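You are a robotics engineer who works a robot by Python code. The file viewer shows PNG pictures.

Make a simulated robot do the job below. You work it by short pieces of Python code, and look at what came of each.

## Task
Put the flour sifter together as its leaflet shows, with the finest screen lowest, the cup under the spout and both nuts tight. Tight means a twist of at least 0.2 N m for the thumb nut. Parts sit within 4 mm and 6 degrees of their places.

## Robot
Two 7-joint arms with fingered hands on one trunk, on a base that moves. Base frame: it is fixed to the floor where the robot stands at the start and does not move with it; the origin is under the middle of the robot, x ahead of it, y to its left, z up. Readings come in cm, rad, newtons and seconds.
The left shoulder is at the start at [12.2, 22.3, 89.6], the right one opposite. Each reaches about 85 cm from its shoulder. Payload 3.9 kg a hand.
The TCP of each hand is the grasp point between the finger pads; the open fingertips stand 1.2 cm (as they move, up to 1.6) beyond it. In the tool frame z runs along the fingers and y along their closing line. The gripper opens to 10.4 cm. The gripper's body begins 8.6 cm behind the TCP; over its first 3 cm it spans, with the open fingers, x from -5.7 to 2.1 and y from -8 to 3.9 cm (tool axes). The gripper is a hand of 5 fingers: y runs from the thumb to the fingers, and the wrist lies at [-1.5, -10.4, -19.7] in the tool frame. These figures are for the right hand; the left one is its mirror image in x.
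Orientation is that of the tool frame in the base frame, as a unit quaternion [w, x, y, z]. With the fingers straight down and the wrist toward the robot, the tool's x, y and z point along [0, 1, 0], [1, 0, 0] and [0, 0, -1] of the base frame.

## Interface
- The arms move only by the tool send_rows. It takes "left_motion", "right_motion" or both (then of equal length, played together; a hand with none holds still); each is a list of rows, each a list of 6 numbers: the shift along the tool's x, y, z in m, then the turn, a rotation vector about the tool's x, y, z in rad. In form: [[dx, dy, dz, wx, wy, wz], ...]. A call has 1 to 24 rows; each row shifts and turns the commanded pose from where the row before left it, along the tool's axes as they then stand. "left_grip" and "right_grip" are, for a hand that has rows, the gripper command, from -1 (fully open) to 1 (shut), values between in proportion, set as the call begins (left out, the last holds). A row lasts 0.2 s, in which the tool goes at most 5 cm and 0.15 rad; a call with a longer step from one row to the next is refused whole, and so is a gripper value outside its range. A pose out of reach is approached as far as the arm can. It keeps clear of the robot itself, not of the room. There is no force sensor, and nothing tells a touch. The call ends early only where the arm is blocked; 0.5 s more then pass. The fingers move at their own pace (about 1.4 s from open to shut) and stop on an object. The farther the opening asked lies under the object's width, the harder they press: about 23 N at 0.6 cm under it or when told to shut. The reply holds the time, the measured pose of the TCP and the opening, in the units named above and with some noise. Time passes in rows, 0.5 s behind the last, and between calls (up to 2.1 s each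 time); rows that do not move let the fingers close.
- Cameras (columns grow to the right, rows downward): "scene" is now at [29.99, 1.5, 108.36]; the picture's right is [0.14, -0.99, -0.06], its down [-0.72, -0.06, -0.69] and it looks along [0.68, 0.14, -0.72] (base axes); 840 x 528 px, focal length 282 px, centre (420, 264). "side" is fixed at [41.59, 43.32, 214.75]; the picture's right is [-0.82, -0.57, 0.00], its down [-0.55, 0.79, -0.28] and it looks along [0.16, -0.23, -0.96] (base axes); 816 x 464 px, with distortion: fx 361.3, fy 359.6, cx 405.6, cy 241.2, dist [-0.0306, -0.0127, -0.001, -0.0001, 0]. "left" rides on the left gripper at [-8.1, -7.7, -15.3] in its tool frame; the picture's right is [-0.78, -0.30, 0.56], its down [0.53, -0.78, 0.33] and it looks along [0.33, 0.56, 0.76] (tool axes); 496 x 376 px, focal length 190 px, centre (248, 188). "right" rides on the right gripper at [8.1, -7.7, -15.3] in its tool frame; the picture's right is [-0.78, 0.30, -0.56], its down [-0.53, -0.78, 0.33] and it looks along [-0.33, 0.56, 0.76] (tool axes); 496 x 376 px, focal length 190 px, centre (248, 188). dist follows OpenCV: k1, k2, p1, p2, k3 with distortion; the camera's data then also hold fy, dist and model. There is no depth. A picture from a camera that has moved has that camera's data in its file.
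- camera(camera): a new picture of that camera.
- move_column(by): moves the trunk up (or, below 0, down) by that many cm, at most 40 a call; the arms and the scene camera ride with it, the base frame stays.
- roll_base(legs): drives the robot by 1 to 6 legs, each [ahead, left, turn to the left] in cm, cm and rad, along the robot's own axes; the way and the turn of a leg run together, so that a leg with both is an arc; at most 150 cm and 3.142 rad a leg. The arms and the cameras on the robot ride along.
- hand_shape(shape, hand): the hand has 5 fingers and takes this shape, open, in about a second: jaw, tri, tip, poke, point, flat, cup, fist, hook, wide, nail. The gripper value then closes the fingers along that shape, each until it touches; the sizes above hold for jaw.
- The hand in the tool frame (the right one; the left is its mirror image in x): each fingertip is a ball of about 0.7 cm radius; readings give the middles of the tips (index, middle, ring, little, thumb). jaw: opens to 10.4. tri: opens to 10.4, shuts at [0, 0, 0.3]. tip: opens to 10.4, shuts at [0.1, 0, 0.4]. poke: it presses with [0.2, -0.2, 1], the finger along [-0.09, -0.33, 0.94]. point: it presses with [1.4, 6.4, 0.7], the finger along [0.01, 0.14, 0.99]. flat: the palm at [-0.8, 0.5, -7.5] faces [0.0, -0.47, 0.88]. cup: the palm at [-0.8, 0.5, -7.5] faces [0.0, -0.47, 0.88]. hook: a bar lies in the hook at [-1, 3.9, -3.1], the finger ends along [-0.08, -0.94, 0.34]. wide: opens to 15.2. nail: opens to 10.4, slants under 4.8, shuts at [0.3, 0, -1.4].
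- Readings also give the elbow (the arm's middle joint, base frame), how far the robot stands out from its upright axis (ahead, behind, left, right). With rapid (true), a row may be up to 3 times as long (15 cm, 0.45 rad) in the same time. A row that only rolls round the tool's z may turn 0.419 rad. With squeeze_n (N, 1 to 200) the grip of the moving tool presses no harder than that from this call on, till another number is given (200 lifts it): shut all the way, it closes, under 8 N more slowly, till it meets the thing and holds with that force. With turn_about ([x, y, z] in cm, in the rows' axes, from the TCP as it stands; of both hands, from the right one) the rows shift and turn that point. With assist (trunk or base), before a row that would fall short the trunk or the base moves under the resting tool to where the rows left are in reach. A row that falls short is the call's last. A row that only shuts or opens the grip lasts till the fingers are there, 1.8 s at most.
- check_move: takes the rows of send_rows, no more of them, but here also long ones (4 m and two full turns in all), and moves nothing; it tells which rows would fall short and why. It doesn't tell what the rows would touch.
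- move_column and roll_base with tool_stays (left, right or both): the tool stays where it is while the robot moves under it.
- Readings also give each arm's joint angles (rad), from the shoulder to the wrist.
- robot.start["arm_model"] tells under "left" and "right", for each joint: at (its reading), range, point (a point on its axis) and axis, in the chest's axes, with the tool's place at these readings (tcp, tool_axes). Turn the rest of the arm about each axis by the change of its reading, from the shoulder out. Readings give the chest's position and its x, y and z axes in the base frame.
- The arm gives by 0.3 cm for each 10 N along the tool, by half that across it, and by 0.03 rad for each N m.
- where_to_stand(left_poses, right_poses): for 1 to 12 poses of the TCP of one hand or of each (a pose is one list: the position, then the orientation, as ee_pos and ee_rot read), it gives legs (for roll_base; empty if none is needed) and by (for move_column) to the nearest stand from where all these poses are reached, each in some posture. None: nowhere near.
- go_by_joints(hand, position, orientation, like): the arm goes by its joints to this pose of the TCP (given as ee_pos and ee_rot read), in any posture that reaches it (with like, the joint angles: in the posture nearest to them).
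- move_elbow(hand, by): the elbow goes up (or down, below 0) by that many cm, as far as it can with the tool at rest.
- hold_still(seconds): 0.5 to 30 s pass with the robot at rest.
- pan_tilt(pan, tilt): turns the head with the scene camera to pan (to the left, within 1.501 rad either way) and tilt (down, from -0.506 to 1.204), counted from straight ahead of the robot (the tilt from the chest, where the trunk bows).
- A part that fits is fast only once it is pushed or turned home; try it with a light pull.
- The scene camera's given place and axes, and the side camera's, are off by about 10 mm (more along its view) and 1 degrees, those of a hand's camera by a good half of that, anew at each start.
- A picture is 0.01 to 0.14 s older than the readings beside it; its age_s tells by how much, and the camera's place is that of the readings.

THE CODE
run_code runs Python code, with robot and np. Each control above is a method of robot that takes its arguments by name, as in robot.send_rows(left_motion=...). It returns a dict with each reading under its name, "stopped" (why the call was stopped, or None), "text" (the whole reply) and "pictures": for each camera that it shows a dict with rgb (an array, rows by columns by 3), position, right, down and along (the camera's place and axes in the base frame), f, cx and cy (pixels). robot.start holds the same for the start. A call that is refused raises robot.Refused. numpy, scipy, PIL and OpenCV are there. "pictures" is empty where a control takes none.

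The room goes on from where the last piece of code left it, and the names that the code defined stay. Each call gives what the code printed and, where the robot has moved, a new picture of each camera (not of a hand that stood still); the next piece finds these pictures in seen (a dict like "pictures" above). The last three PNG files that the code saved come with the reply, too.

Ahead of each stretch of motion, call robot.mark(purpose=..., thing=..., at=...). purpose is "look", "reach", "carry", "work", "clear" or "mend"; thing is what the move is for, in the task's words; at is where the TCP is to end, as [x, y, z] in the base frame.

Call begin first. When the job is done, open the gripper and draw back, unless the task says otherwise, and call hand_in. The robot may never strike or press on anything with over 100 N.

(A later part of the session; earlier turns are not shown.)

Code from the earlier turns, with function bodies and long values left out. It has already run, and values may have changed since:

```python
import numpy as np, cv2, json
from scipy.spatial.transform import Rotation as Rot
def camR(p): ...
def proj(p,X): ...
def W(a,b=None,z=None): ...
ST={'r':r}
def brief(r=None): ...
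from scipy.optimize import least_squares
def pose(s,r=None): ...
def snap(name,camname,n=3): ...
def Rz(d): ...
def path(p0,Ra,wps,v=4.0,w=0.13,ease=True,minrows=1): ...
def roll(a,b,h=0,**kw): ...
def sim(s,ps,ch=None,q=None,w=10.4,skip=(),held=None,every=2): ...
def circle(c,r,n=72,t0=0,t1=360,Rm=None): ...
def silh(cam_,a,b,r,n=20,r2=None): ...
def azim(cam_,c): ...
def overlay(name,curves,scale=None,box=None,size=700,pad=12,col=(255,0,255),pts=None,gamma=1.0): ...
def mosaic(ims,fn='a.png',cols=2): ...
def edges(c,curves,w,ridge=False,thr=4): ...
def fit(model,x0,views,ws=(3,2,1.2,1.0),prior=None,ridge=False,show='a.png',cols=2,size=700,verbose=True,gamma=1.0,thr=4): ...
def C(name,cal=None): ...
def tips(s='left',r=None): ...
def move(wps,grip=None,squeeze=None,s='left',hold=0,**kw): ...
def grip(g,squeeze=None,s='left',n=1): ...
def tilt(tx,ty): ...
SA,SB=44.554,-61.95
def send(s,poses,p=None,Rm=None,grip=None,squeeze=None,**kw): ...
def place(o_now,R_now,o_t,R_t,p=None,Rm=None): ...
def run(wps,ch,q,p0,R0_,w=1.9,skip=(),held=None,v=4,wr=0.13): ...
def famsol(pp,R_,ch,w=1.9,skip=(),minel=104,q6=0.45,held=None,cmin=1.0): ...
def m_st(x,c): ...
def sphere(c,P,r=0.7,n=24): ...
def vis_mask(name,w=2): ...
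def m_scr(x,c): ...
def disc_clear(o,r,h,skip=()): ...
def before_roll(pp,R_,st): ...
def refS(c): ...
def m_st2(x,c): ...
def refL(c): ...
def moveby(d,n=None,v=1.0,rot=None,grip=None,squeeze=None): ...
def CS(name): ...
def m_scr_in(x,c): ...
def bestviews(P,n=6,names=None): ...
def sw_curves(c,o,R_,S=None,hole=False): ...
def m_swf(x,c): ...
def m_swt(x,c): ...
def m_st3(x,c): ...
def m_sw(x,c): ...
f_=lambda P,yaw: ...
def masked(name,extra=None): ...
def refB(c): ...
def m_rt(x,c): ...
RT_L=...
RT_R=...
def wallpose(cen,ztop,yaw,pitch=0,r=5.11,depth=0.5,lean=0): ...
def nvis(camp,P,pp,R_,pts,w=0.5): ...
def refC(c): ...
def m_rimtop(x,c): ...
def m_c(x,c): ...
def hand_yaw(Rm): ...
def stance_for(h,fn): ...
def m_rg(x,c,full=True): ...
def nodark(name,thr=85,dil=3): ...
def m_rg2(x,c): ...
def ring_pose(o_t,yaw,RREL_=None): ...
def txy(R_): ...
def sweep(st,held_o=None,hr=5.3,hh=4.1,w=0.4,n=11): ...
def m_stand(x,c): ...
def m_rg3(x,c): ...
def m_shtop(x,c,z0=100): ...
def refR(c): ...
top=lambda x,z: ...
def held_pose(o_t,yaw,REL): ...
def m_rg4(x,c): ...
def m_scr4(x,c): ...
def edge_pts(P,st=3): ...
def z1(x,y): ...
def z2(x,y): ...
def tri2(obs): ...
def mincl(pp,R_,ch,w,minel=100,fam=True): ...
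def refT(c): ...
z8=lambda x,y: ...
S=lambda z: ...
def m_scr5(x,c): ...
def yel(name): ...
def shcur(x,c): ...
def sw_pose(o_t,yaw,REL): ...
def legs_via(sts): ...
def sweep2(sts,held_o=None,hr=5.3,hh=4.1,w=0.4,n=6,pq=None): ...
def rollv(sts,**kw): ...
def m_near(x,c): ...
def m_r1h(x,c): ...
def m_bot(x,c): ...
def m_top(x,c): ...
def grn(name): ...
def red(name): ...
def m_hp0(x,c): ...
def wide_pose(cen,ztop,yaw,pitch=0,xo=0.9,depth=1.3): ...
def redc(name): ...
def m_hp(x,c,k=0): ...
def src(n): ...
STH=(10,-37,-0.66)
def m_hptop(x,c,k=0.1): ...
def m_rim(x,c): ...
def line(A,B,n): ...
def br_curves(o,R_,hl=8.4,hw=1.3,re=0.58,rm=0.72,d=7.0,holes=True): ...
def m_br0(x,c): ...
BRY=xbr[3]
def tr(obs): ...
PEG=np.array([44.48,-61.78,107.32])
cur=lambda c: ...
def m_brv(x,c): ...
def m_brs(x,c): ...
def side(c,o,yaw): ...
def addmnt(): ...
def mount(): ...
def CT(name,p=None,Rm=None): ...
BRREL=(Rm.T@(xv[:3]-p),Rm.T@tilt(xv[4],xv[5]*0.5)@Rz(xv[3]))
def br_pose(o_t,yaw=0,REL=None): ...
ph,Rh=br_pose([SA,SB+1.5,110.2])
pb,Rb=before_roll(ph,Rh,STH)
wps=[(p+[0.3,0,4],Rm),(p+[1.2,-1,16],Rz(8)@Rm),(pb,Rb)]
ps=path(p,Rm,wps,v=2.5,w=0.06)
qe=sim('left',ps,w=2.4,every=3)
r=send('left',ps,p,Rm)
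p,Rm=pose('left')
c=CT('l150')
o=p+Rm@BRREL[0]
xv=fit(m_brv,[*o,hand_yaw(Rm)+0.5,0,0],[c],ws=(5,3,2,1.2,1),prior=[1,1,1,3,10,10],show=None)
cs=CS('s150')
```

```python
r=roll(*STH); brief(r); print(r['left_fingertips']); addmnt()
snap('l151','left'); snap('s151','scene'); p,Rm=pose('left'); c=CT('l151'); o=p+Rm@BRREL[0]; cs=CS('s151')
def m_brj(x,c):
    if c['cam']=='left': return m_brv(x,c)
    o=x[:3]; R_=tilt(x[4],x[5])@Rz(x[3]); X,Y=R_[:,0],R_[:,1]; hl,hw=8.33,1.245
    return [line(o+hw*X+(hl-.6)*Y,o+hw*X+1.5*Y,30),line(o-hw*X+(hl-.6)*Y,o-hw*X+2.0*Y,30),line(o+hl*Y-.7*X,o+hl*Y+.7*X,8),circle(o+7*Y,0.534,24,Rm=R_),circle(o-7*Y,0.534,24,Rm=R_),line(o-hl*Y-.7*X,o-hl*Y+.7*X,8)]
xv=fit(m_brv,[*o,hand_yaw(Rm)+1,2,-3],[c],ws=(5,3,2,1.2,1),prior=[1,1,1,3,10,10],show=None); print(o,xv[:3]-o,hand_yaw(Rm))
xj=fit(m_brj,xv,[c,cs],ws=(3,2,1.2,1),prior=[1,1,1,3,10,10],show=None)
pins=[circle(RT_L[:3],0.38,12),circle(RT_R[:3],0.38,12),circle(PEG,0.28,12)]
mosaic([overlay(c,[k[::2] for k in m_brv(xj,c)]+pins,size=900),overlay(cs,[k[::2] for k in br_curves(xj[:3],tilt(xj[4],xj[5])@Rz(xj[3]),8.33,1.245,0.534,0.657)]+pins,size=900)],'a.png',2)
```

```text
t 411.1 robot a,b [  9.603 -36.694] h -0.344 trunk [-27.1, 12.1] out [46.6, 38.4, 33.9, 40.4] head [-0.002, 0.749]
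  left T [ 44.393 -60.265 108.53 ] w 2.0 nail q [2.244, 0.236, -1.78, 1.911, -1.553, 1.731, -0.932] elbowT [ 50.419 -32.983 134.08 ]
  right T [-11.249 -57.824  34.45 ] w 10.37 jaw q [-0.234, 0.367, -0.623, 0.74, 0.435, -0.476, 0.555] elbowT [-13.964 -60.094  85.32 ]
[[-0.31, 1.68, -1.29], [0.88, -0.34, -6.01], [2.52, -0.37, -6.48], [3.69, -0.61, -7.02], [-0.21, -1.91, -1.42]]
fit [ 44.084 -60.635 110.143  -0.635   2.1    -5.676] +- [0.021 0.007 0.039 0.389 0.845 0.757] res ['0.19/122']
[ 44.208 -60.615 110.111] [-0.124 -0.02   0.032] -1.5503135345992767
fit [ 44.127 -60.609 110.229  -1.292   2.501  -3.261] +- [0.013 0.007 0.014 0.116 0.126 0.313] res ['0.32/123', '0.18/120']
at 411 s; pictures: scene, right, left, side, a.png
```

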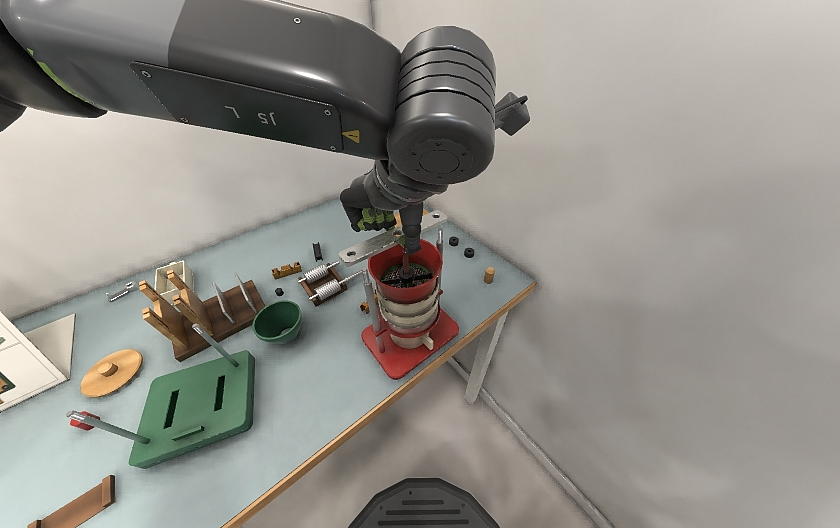

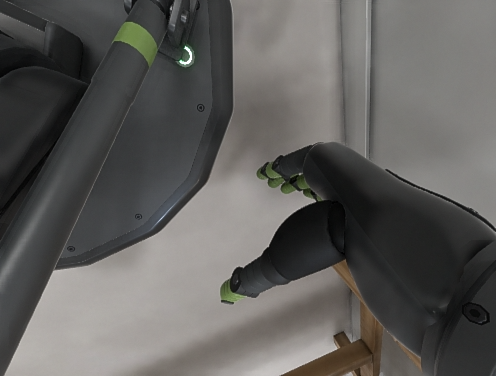

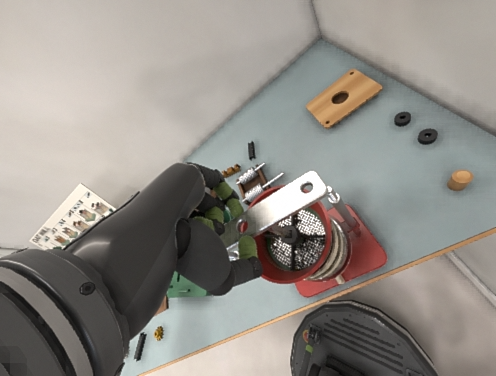

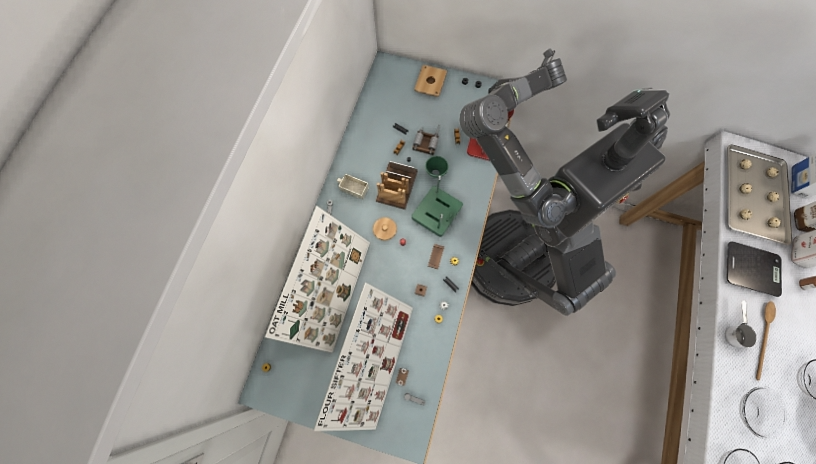

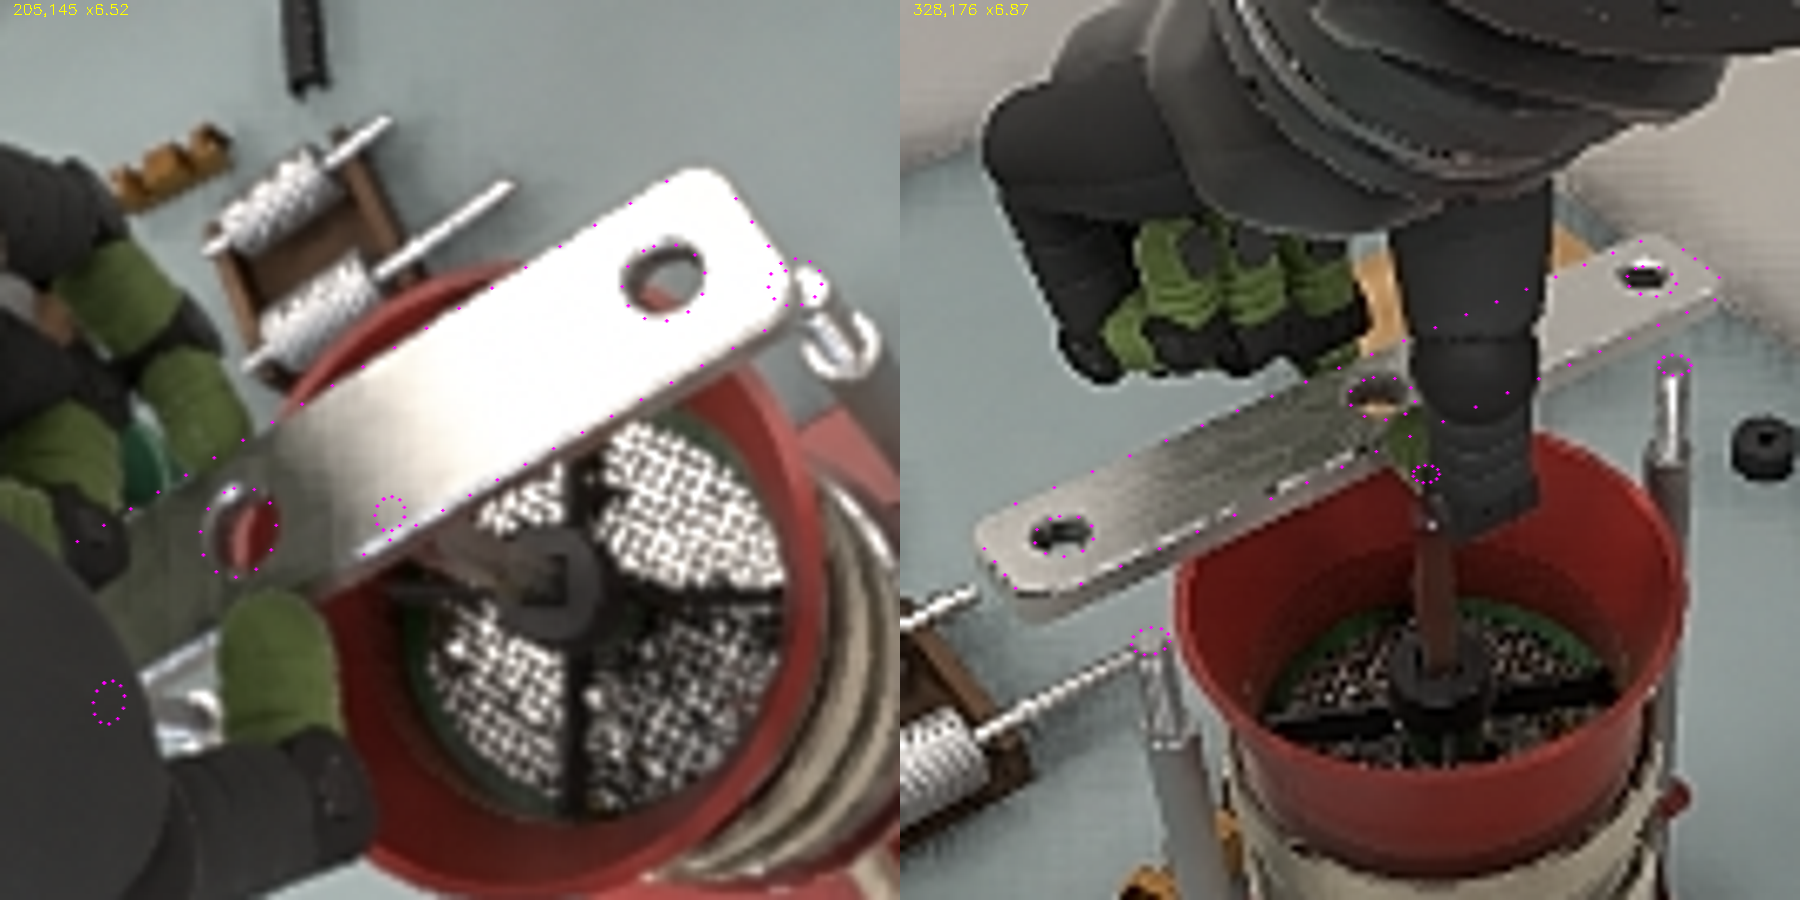

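```python
xs=fit(m_brj,xj,[cs],ws=(2,1.2,1),prior=[1,1,0.1,3,10,3],show=None)
p,Rm=pose('left')
pp,R_=place([44.12,-60.6,110.2],tilt(2.4,-4.0)@Rz(-1.1),[44.53,-61.92,108.55],np.eye(3),p,Rm)
r=move([(pp+[0,0,0.7],R_),(pp,R_)],v=0.7,w=0.03); brief(r); addmnt()
def brfit(n,x0,box1=(205,150,345,290),box2=(340,195,460,315)):
    snap('l%d'%n,'left'); snap('s%d'%n,'scene'); c=CT('l%d'%n); cs=CS('s%d'%n)
    xv=fit(m_brv,x0,[c],ws=(4,3,2,1.2,1),prior=[1,1,0.3,3,3,3],show=None)
    xs=fit(m_brj,x0,[cs],ws=(3,2,1.2,1),prior=[1,1,0.1,3,3,2],show=None)
    xj=fit(m_brj,xv,[c,cs],ws=(3,2,1.2,1),prior=[1,1,1,3,10,10],show=None)
    mosaic([overlay(c,[k[::2] for k in m_brv(xj,c)]+pins,size=900,box=box1),overlay(cs,[k[::2] for k in br_curves(xj[:3],tilt(xj[4],xj[5])@Rz(xj[3]),8.33,1.245,0.534,0.657)]+pins,size=900,box=box2)],'a.png',2)
    return xv,xs,xj
xv,xs,xj=brfit(152,[44.53,-61.92,108.55,0,0,0])
```

```text
fit [ 44.158 -60.565 110.255  -0.812   2.511  -2.301] +- [0.095 0.048 0.09  0.353 0.331 0.429] res ['0.12/120']
t 412.3 robot a,b [  9.609 -36.707] h -0.344 trunk [-27.1, 12.1] out [47.7, 38.4, 34.4, 40.4] head [-0.002, 0.749]
  left T [ 44.808 -61.457 107.05 ] w 2.0 nail q [2.19, 0.251, -1.782, 1.883, -1.573, 1.674, -0.918] elbowT [ 50.916 -33.39  132.46 ]
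  right T [-11.252 -57.834  34.47 ] w 10.37 jaw q [-0.234, 0.367, -0.623, 0.74, 0.435, -0.476, 0.555] elbowT [-13.964 -60.094  85.32 ]
fit [ 44.692 -61.767 108.479   0.279  -0.902  -2.833] +- [0.015 0.007 0.03  0.322 0.764 0.782] res ['0.21/117']
fit [ 44.731 -61.887 108.555  -0.118  -0.338   1.798] +- [0.092 0.05  0.093 0.352 0.325 0.423] res ['0.12/123']
fit [ 44.563 -61.765 108.76    0.729   0.096   1.359] +- [0.011 0.006 0.015 0.118 0.128 0.31 ] res ['0.25/115', '0.19/123']
at 412 s; pictures: scene, left, side, a.png
```

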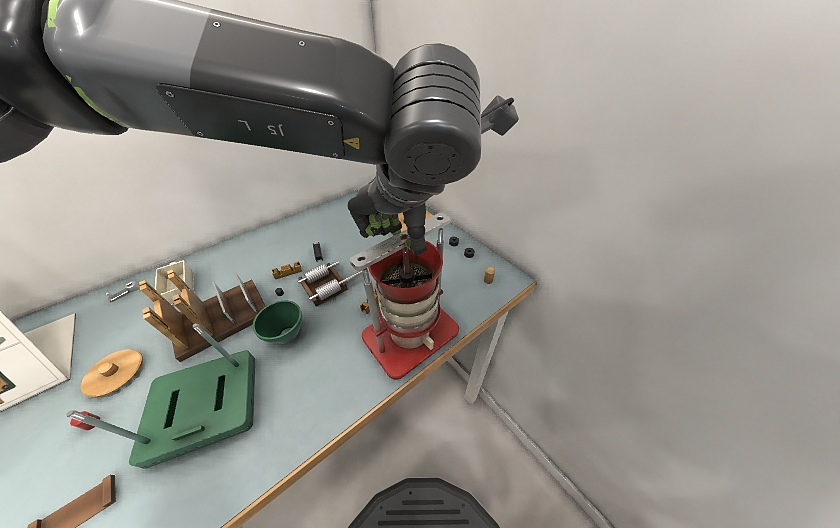

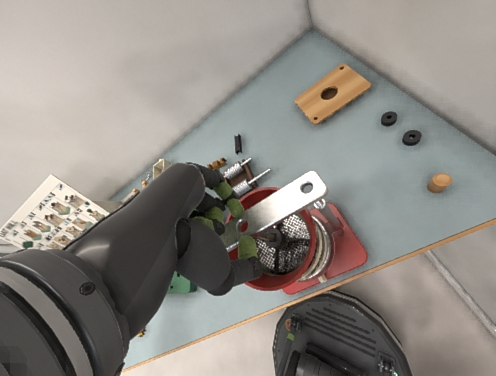

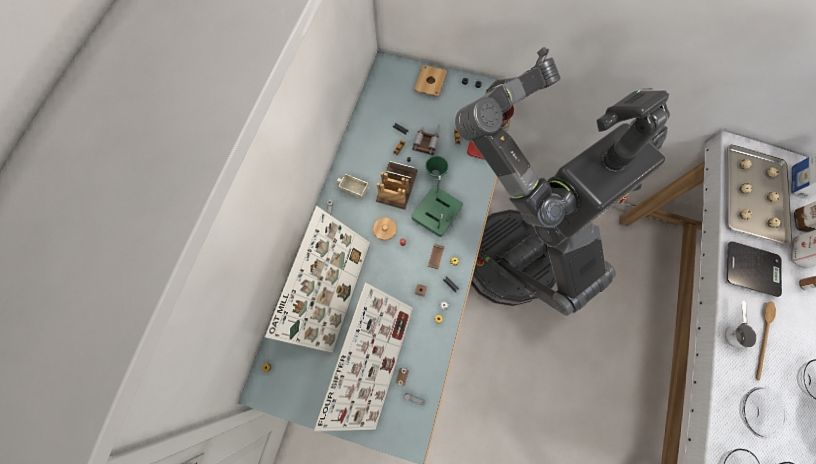

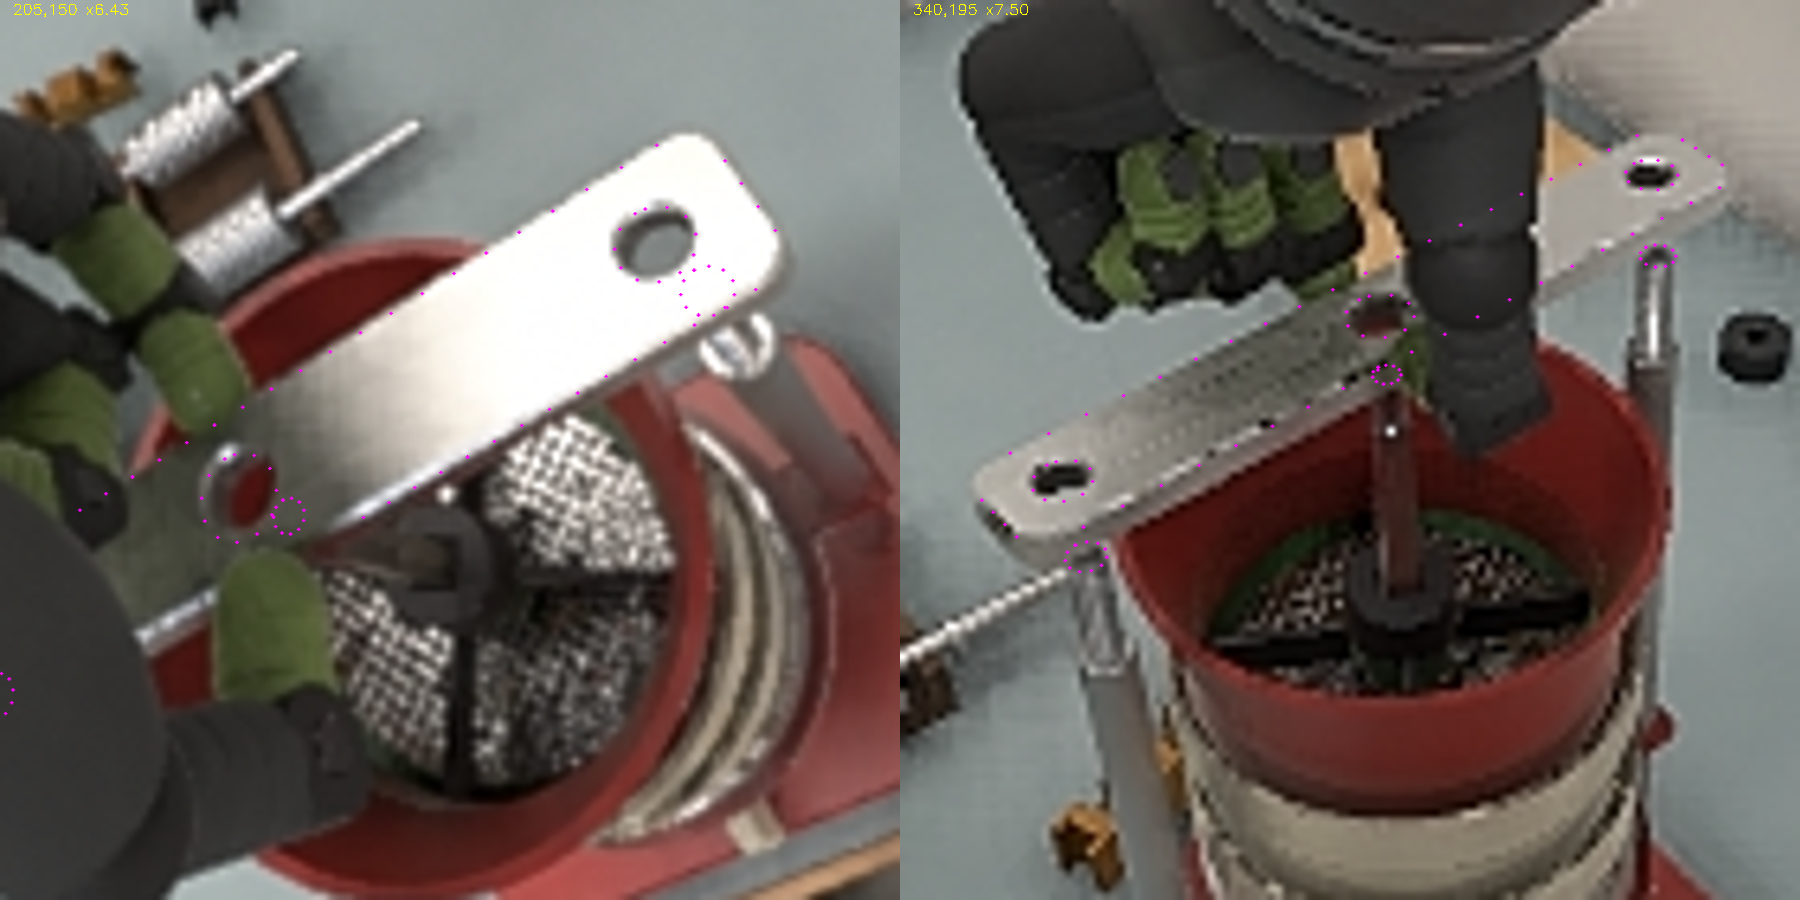

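```python
def pert(c,d):
    q=dict(c); R0_=camR(c); q['position']=c['position']+R0_@d[:3]; R_=R0_@Rot.from_rotvec(d[3:]).as_matrix(); q['right'],q['down'],q['along']=R_[:,0],R_[:,1],R_[:,2]; return q
def tie(c,curvefn,ws=(2.5,1.5,1),prior=(.1,.1,.1,.002,.002,.002),verbose=True):
    x=np.zeros(6); pr=np.array(prior)
    for w in ws:
        q=pert(c,x); cv_=curvefn(q); E=edges(q,cv_,w); P=np.vstack(cv_)
        raw=lambda x:((proj(pert(c,x),P)-E[0])*E[1]).sum(1)[E[2]]
        def fun(x): e=raw(x)/(0.25*w+0.15); return np.r_[np.sign(e)*np.sqrt(np.log1p(e*e)),x/pr]
        x=least_squares(fun,x,x_scale=pr).x
    if verbose: print('tie',x[:3],np.degrees(x[3:]),'res %.2f'%np.median(abs(raw(x))),E[2].sum())
    return pert(c,x)
# reference geometry from the unobstructed pictures 142
def m_ref(x,c):
    o=x[:3]; az=azim(c,o); out=[circle(o,x[3],60,az+75,az+285),circle(o,x[3]-0.3,40,az-50,az+50)]
    for sg,a,b in ((1,x[4],x[5]),(-1,x[6],x[7])): out+=silh(c,np.array([a,b,99.5]),np.array([a,b,103.6]),0.59,14)
    return out
xref=fit(m_ref,[44.56,-61.79,103.98,5.763,44.55,-54.95,44.55,-68.95],[CS('s142'),C('l142'),CS('s151'),CS('s143')],prior=[.2,.2,.2,.05,.05,.05,.05,.05],show=None)
RIM=xref[:4].copy()
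def ref_l(c):
    o=RIM[:3]; R=np.array([44.54,-68.95,0])
    return [circle(o,RIM[3],50,185,290),circle(o,RIM[3],24,-15,40)]+silh(c,R+[0,0,99],R+[0,0,103.6],0.59,14)+[circle(R+[0,0,104.05],0.58,20)]
def ref_s(c):
    o=RIM[:3]; az=azim(c,o); out=[circle(o,RIM[3],24,az+70,az+125),circle(o,RIM[3],16,az-105,az-75),circle(o,RIM[3]-0.3,40,az-55,az+55)]
    L=np.array([44.55,-54.95,0]); R=np.array([44.54,-68.95,0])
    return out+silh(c,L+[0,0,95],L+[0,0,103.6],0.59,20)+silh(c,R+[0,0,104.3],R+[0,0,106.3],0.38,8)
c=tie(CT('l152'),ref_l); cs=tie(CS('s152'),ref_s)
xj=fit(m_brj,xj,[c,cs],ws=(2,1.2,1),prior=[1,1,1,3,10,10],show=None)
mosaic([overlay(c,[k[::2] for k in m_brv(xj,c)+ref_l(c)]+pins,size=900,box=(205,150,345,290)),overlay(cs,[k[::2] for k in m_brj(xj,cs)+ref_s(cs)]+pins,size=900,box=(340,195,460,315))],'a.png',2)
```

```text
fit [ 44.577 -61.795 103.951   5.755  44.591 -54.947  44.528 -68.904] +- [0.008 0.006 0.009 0.004 0.021 0.012 0.015 0.009] res ['0.13/142', '0.14/114', '0.16/143', '0.12/137']
tie [ 0.034 -0.06   0.158] [ 0.036  0.18  -0.002] res 0.34 106
tie [0.005 0.013 0.067] [-0.015  0.003  0.039] res 0.16 128
fit [ 44.67  -61.828 108.623   0.614  -0.106   1.257] +- [0.011 0.006 0.014 0.117 0.13  0.31 ] res ['0.25/116', '0.19/122']
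at 412 s; pictures: a.png
```

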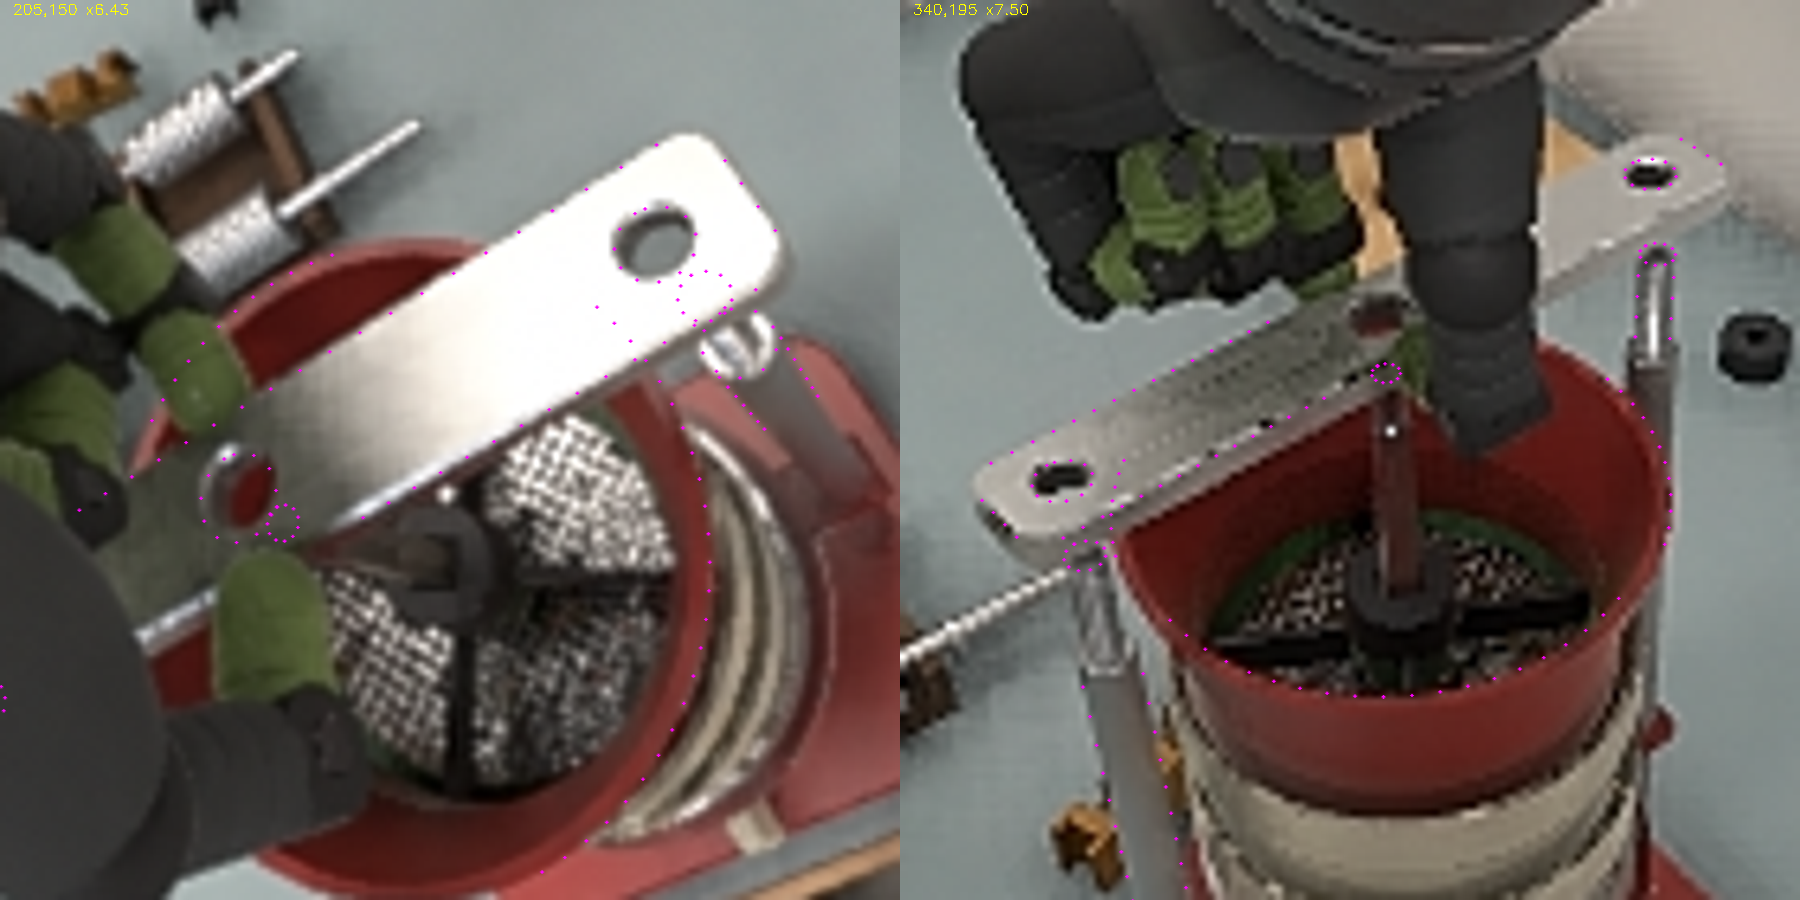

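```python
p,Rm=pose('left')
pp,R_=place([44.67,-61.83,108.62],Rz(0.3),[44.555,-61.92,107.65],Rz(-0.14),p,Rm)
r=move([(pp+[0,0,0.7],R_),(pp,R_)],v=0.35,w=0.03); brief(r); addmnt()
def brfit(n,x0,box1=(205,150,345,290),box2=(340,195,460,315)):
    snap('l%d'%n,'left'); snap('s%d'%n,'scene'); c=tie(CT('l%d'%n),ref_l); cs=tie(CS('s%d'%n),ref_s)
    xs=fit(m_brj,x0,[cs],ws=(3,2,1.2,1),prior=[1,1,0.1,3,3,2],show=None)
    xj=fit(m_brj,xs,[c,cs],ws=(3,2,1.2,1),prior=[1,1,1,3,10,10],show=None)
    mosaic([overlay(c,[k[::3] for k in m_brv(xj,c)+ref_l(c)]+pins,size=900,box=box1),overlay(cs,[k[::3] for k in m_brj(xj,cs)+ref_s(cs)]+pins,size=900,box=box2)],'a.png',2)
    return xs,xj
xs,xj=brfit(153,[44.555,-61.92,107.65,0,0,0])
```

```text
t 413.4 robot a,b [  9.609 -36.707] h -0.344 trunk [-27.1, 12.1] out [47.7, 38.4, 34.2, 40.4] head [-0.002, 0.749]
  left T [ 44.631 -61.704 105.97 ] w 1.99 nail q [2.175, 0.244, -1.792, 1.894, -1.592, 1.662, -0.902] elbowT [ 51.751 -33.478 131.91 ]
  right T [-11.249 -57.824  34.47 ] w 10.37 jaw q [-0.234, 0.367, -0.623, 0.74, 0.435, -0.476, 0.555] elbowT [-13.964 -60.094  85.32 ]
tie [-0.05  -0.047  0.099] [-0.014  0.076 -0.066] res 0.25 86
tie [0.012 0.02  0.081] [-0.001 -0.014 -0.005] res 0.14 128
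fit [ 44.423 -61.949 107.625  -1.501   0.514   1.112] +- [0.09  0.05  0.093 0.359 0.338 0.457] res ['0.17/121']
fit [ 44.493 -61.932 107.596  -1.49   -0.119  -0.251] +- [0.01  0.006 0.014 0.118 0.146 0.333] res ['0.23/123', '0.21/118']
at 413 s; pictures: scene, left, side, a.png
```

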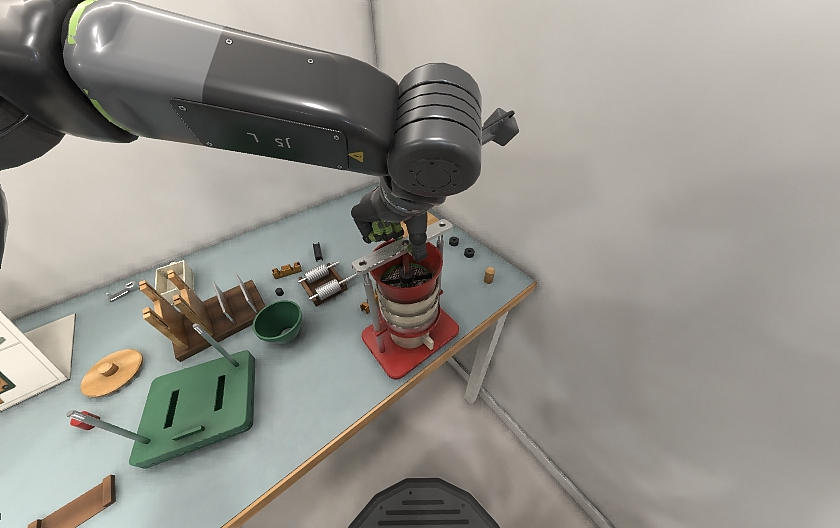

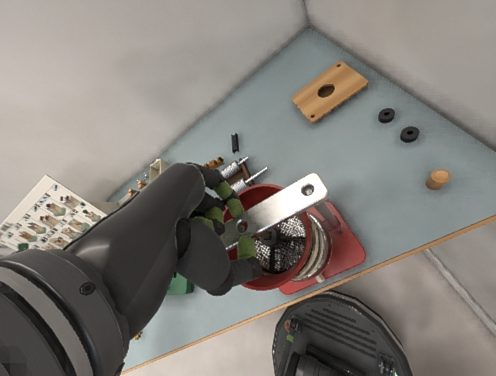

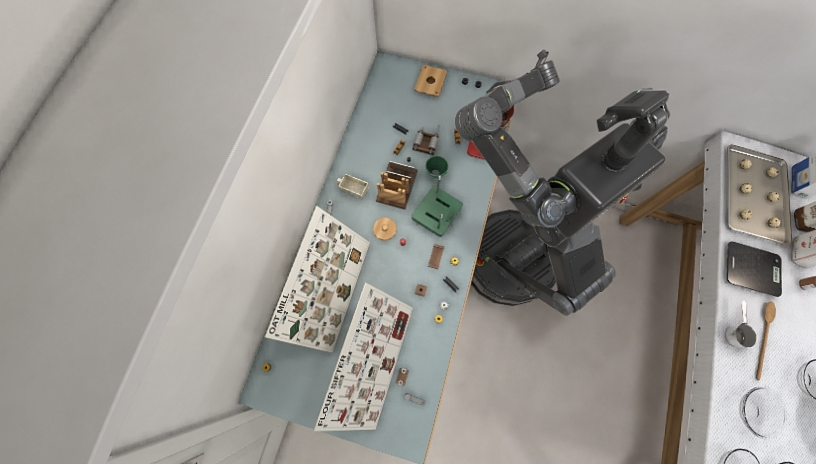

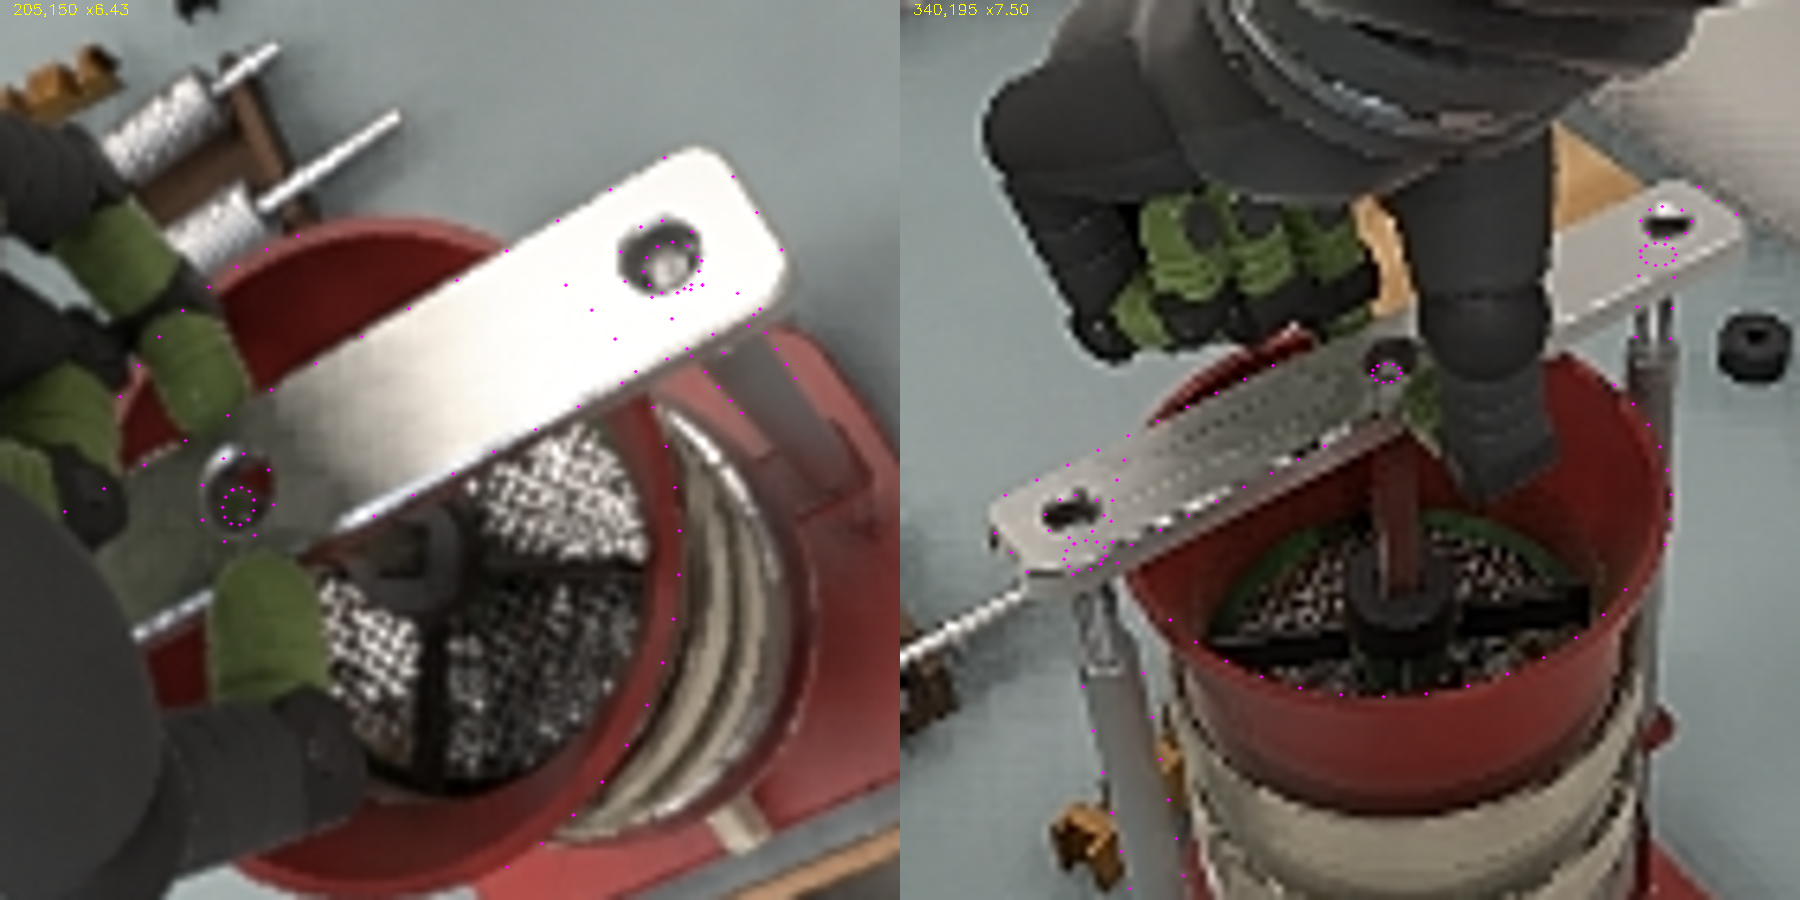

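```python
print(ST['r']['left_fingertips'], hand_yaw(pose('left')[1]))
p,Rm=pose('left')
pp,R_=place([44.49,-61.93,107.6],Rz(-1.45),[44.555,-61.93,107.15],Rz(-0.14),p,Rm)
r=move([(pp+[0,0,0.45],R_),(pp,R_)],v=0.25,w=0.03); brief(r); addmnt(); print(r['left_fingertips'], hand_yaw(pose('left')[1]))
xs,xj=brfit(154,[44.555,-61.92,107.15,0,0,0])
```

```text
[[-0.31, 1.68, -1.29], [0.88, -0.34, -6.01], [2.52, -0.37, -6.48], [3.69, -0.61, -7.02], [-0.21, -1.91, -1.42]] -0.9802130488504457
t 414.7 robot a,b [  9.609 -36.707] h -0.344 trunk [-27.1, 12.1] out [47.7, 38.4, 34.0, 40.4] head [-0.002, 0.749]
  left T [ 44.736 -61.644 105.56 ] w 1.99 nail q [2.168, 0.237, -1.801, 1.888, -1.593, 1.667, -0.883] elbowT [ 51.504 -33.965 131.94 ]
  right T [-11.249 -57.824  34.46 ] w 10.37 jaw q [-0.234, 0.367, -0.623, 0.74, 0.435, -0.476, 0.555] elbowT [-13.964 -60.094  85.32 ]
[[-0.31, 1.68, -1.29], [0.88, -0.34, -6.01], [2.52, -0.37, -6.48], [3.69, -0.61, -7.02], [-0.21, -1.91, -1.42]] 0.26757080112309184
tie [-0.042 -0.105  0.067] [ 0.025  0.087 -0.053] res 0.21 77
tie [0.007 0.027 0.102] [-0.012 -0.004 -0.   ] res 0.17 123
fit [ 44.65  -61.906 107.141  -0.497   1.676   0.936] +- [0.089 0.05  0.092 0.34  0.319 0.429] res ['0.12/123']
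fit [ 44.691 -61.942 107.114  -0.639   1.422  -0.508] +- [0.013 0.006 0.017 0.122 0.146 0.331] res ['0.22/118', '0.21/123']
at 415 s; pictures: scene, left, side, a.png
```

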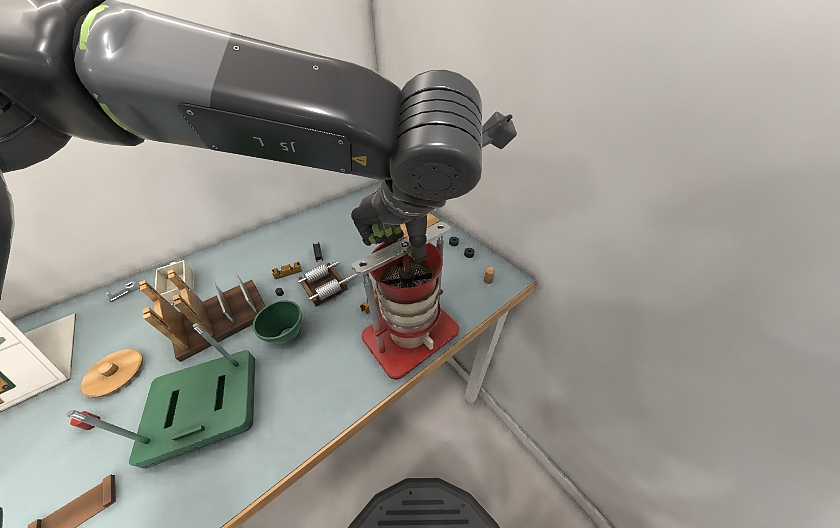

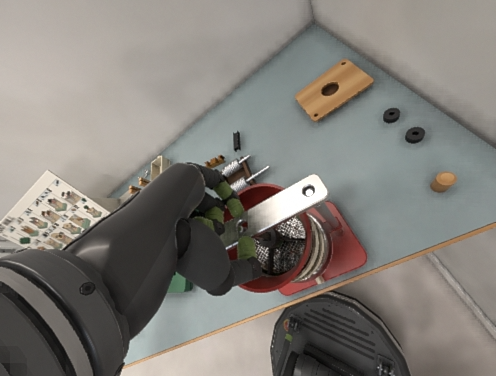

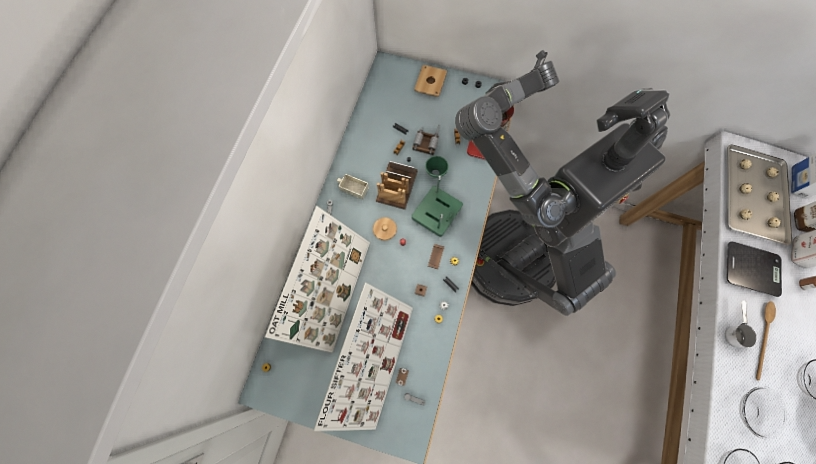

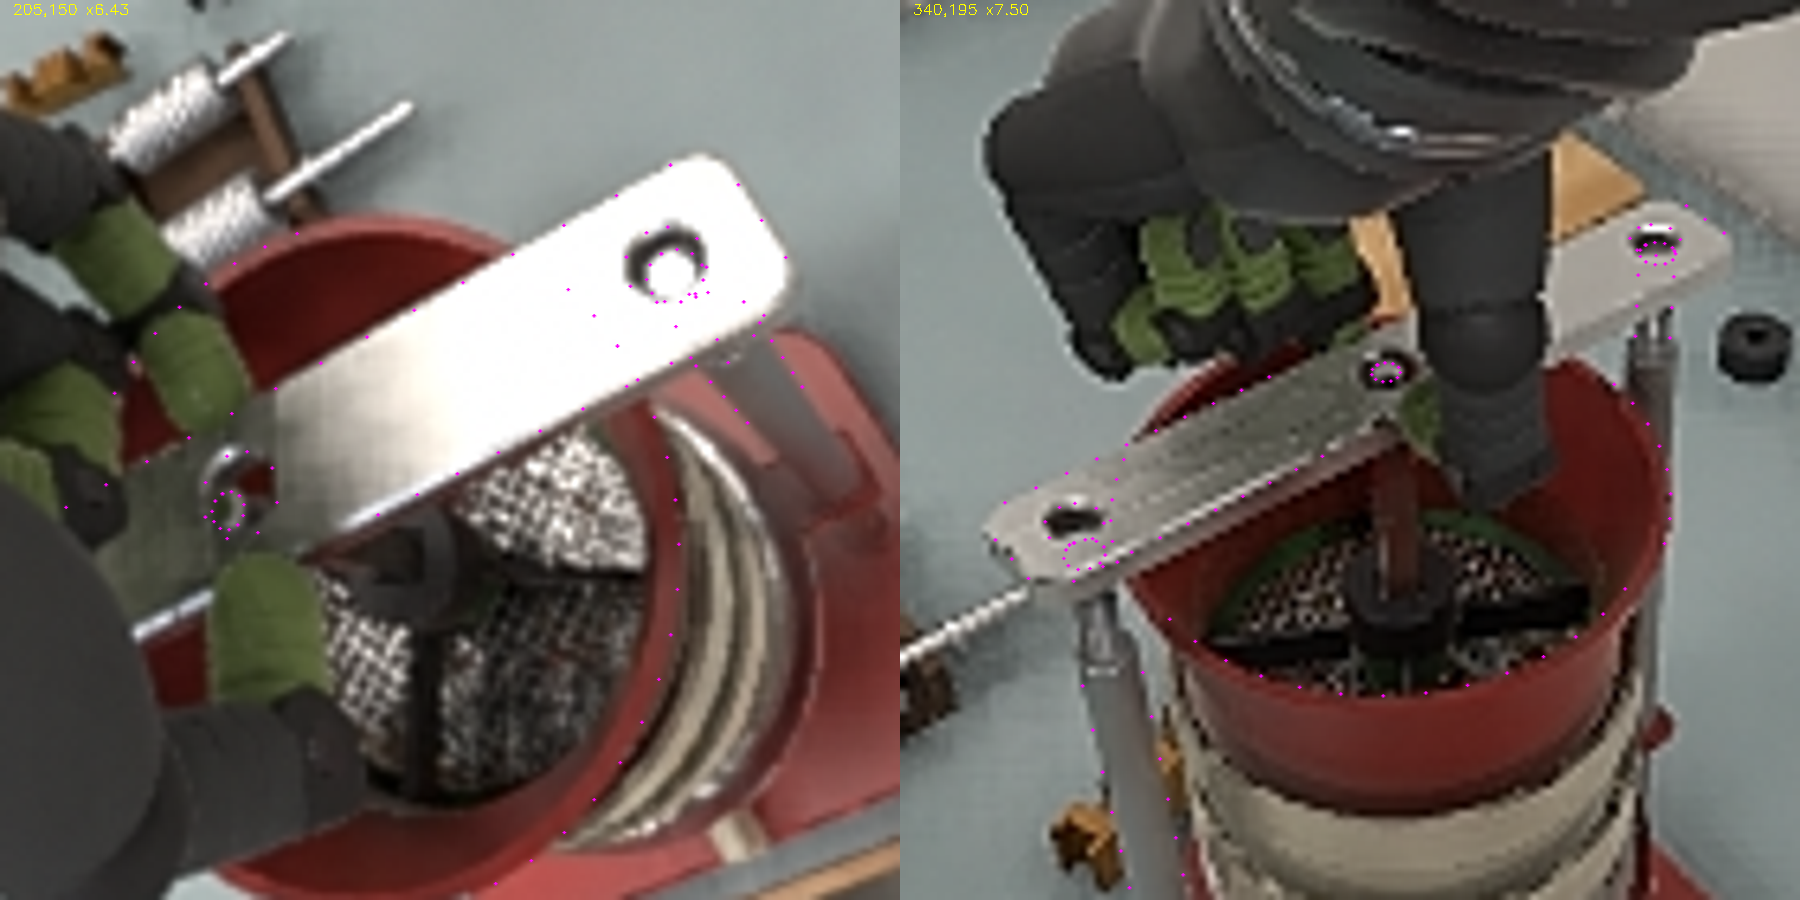

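```python
p,Rm=pose('left')
pp,R_=place([44.67,-61.93,107.12],Rz(-0.6),[44.55,-61.93,106.75],Rz(-0.05),p,Rm)
r=move([(pp+[0,0,0.37],R_),(pp,R_)],v=0.2,w=0.03); brief(r); print(r['left_fingertips'], hand_yaw(pose('left')[1]))
xs,xj=brfit(155,[44.555,-61.92,106.75,0,0.5,0])
```

```text
t 415.7 robot a,b [  9.609 -36.707] h -0.344 trunk [-27.1, 12.1] out [47.6, 38.4, 33.9, 40.4] head [-0.002, 0.749]
  left T [ 44.679 -61.656 105.18 ] w 1.99 nail q [2.162, 0.232, -1.805, 1.892, -1.597, 1.667, -0.866] elbowT [ 51.21  -33.868 131.85 ]
  right T [-11.252 -57.834  34.46 ] w 10.37 jaw q [-0.234, 0.367, -0.623, 0.74, 0.435, -0.476, 0.555] elbowT [-13.964 -60.094  85.32 ]
[[-0.31, 1.68, -1.29], [0.88, -0.34, -6.01], [2.52, -0.37, -6.48], [3.69, -0.61, -7.02], [-0.21, -1.91, -1.42]] 0.5917359087146185
tie [-0.158 -0.148 -0.245] [ 0.103 -0.056  0.005] res 0.18 88
tie [0.004 0.02  0.154] [-0.028 -0.009  0.042] res 0.20 129
fit [ 44.482 -61.868 106.76    0.174   1.549   0.97 ] +- [0.085 0.049 0.092 0.303 0.305 0.431] res ['0.09/124']
fit [ 44.725 -61.967 106.548  -0.139   0.723  -0.073] +- [0.012 0.006 0.017 0.113 0.135 0.362] res ['0.23/103', '0.13/124']
at 416 s; pictures: scene, left, side, a.png
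```

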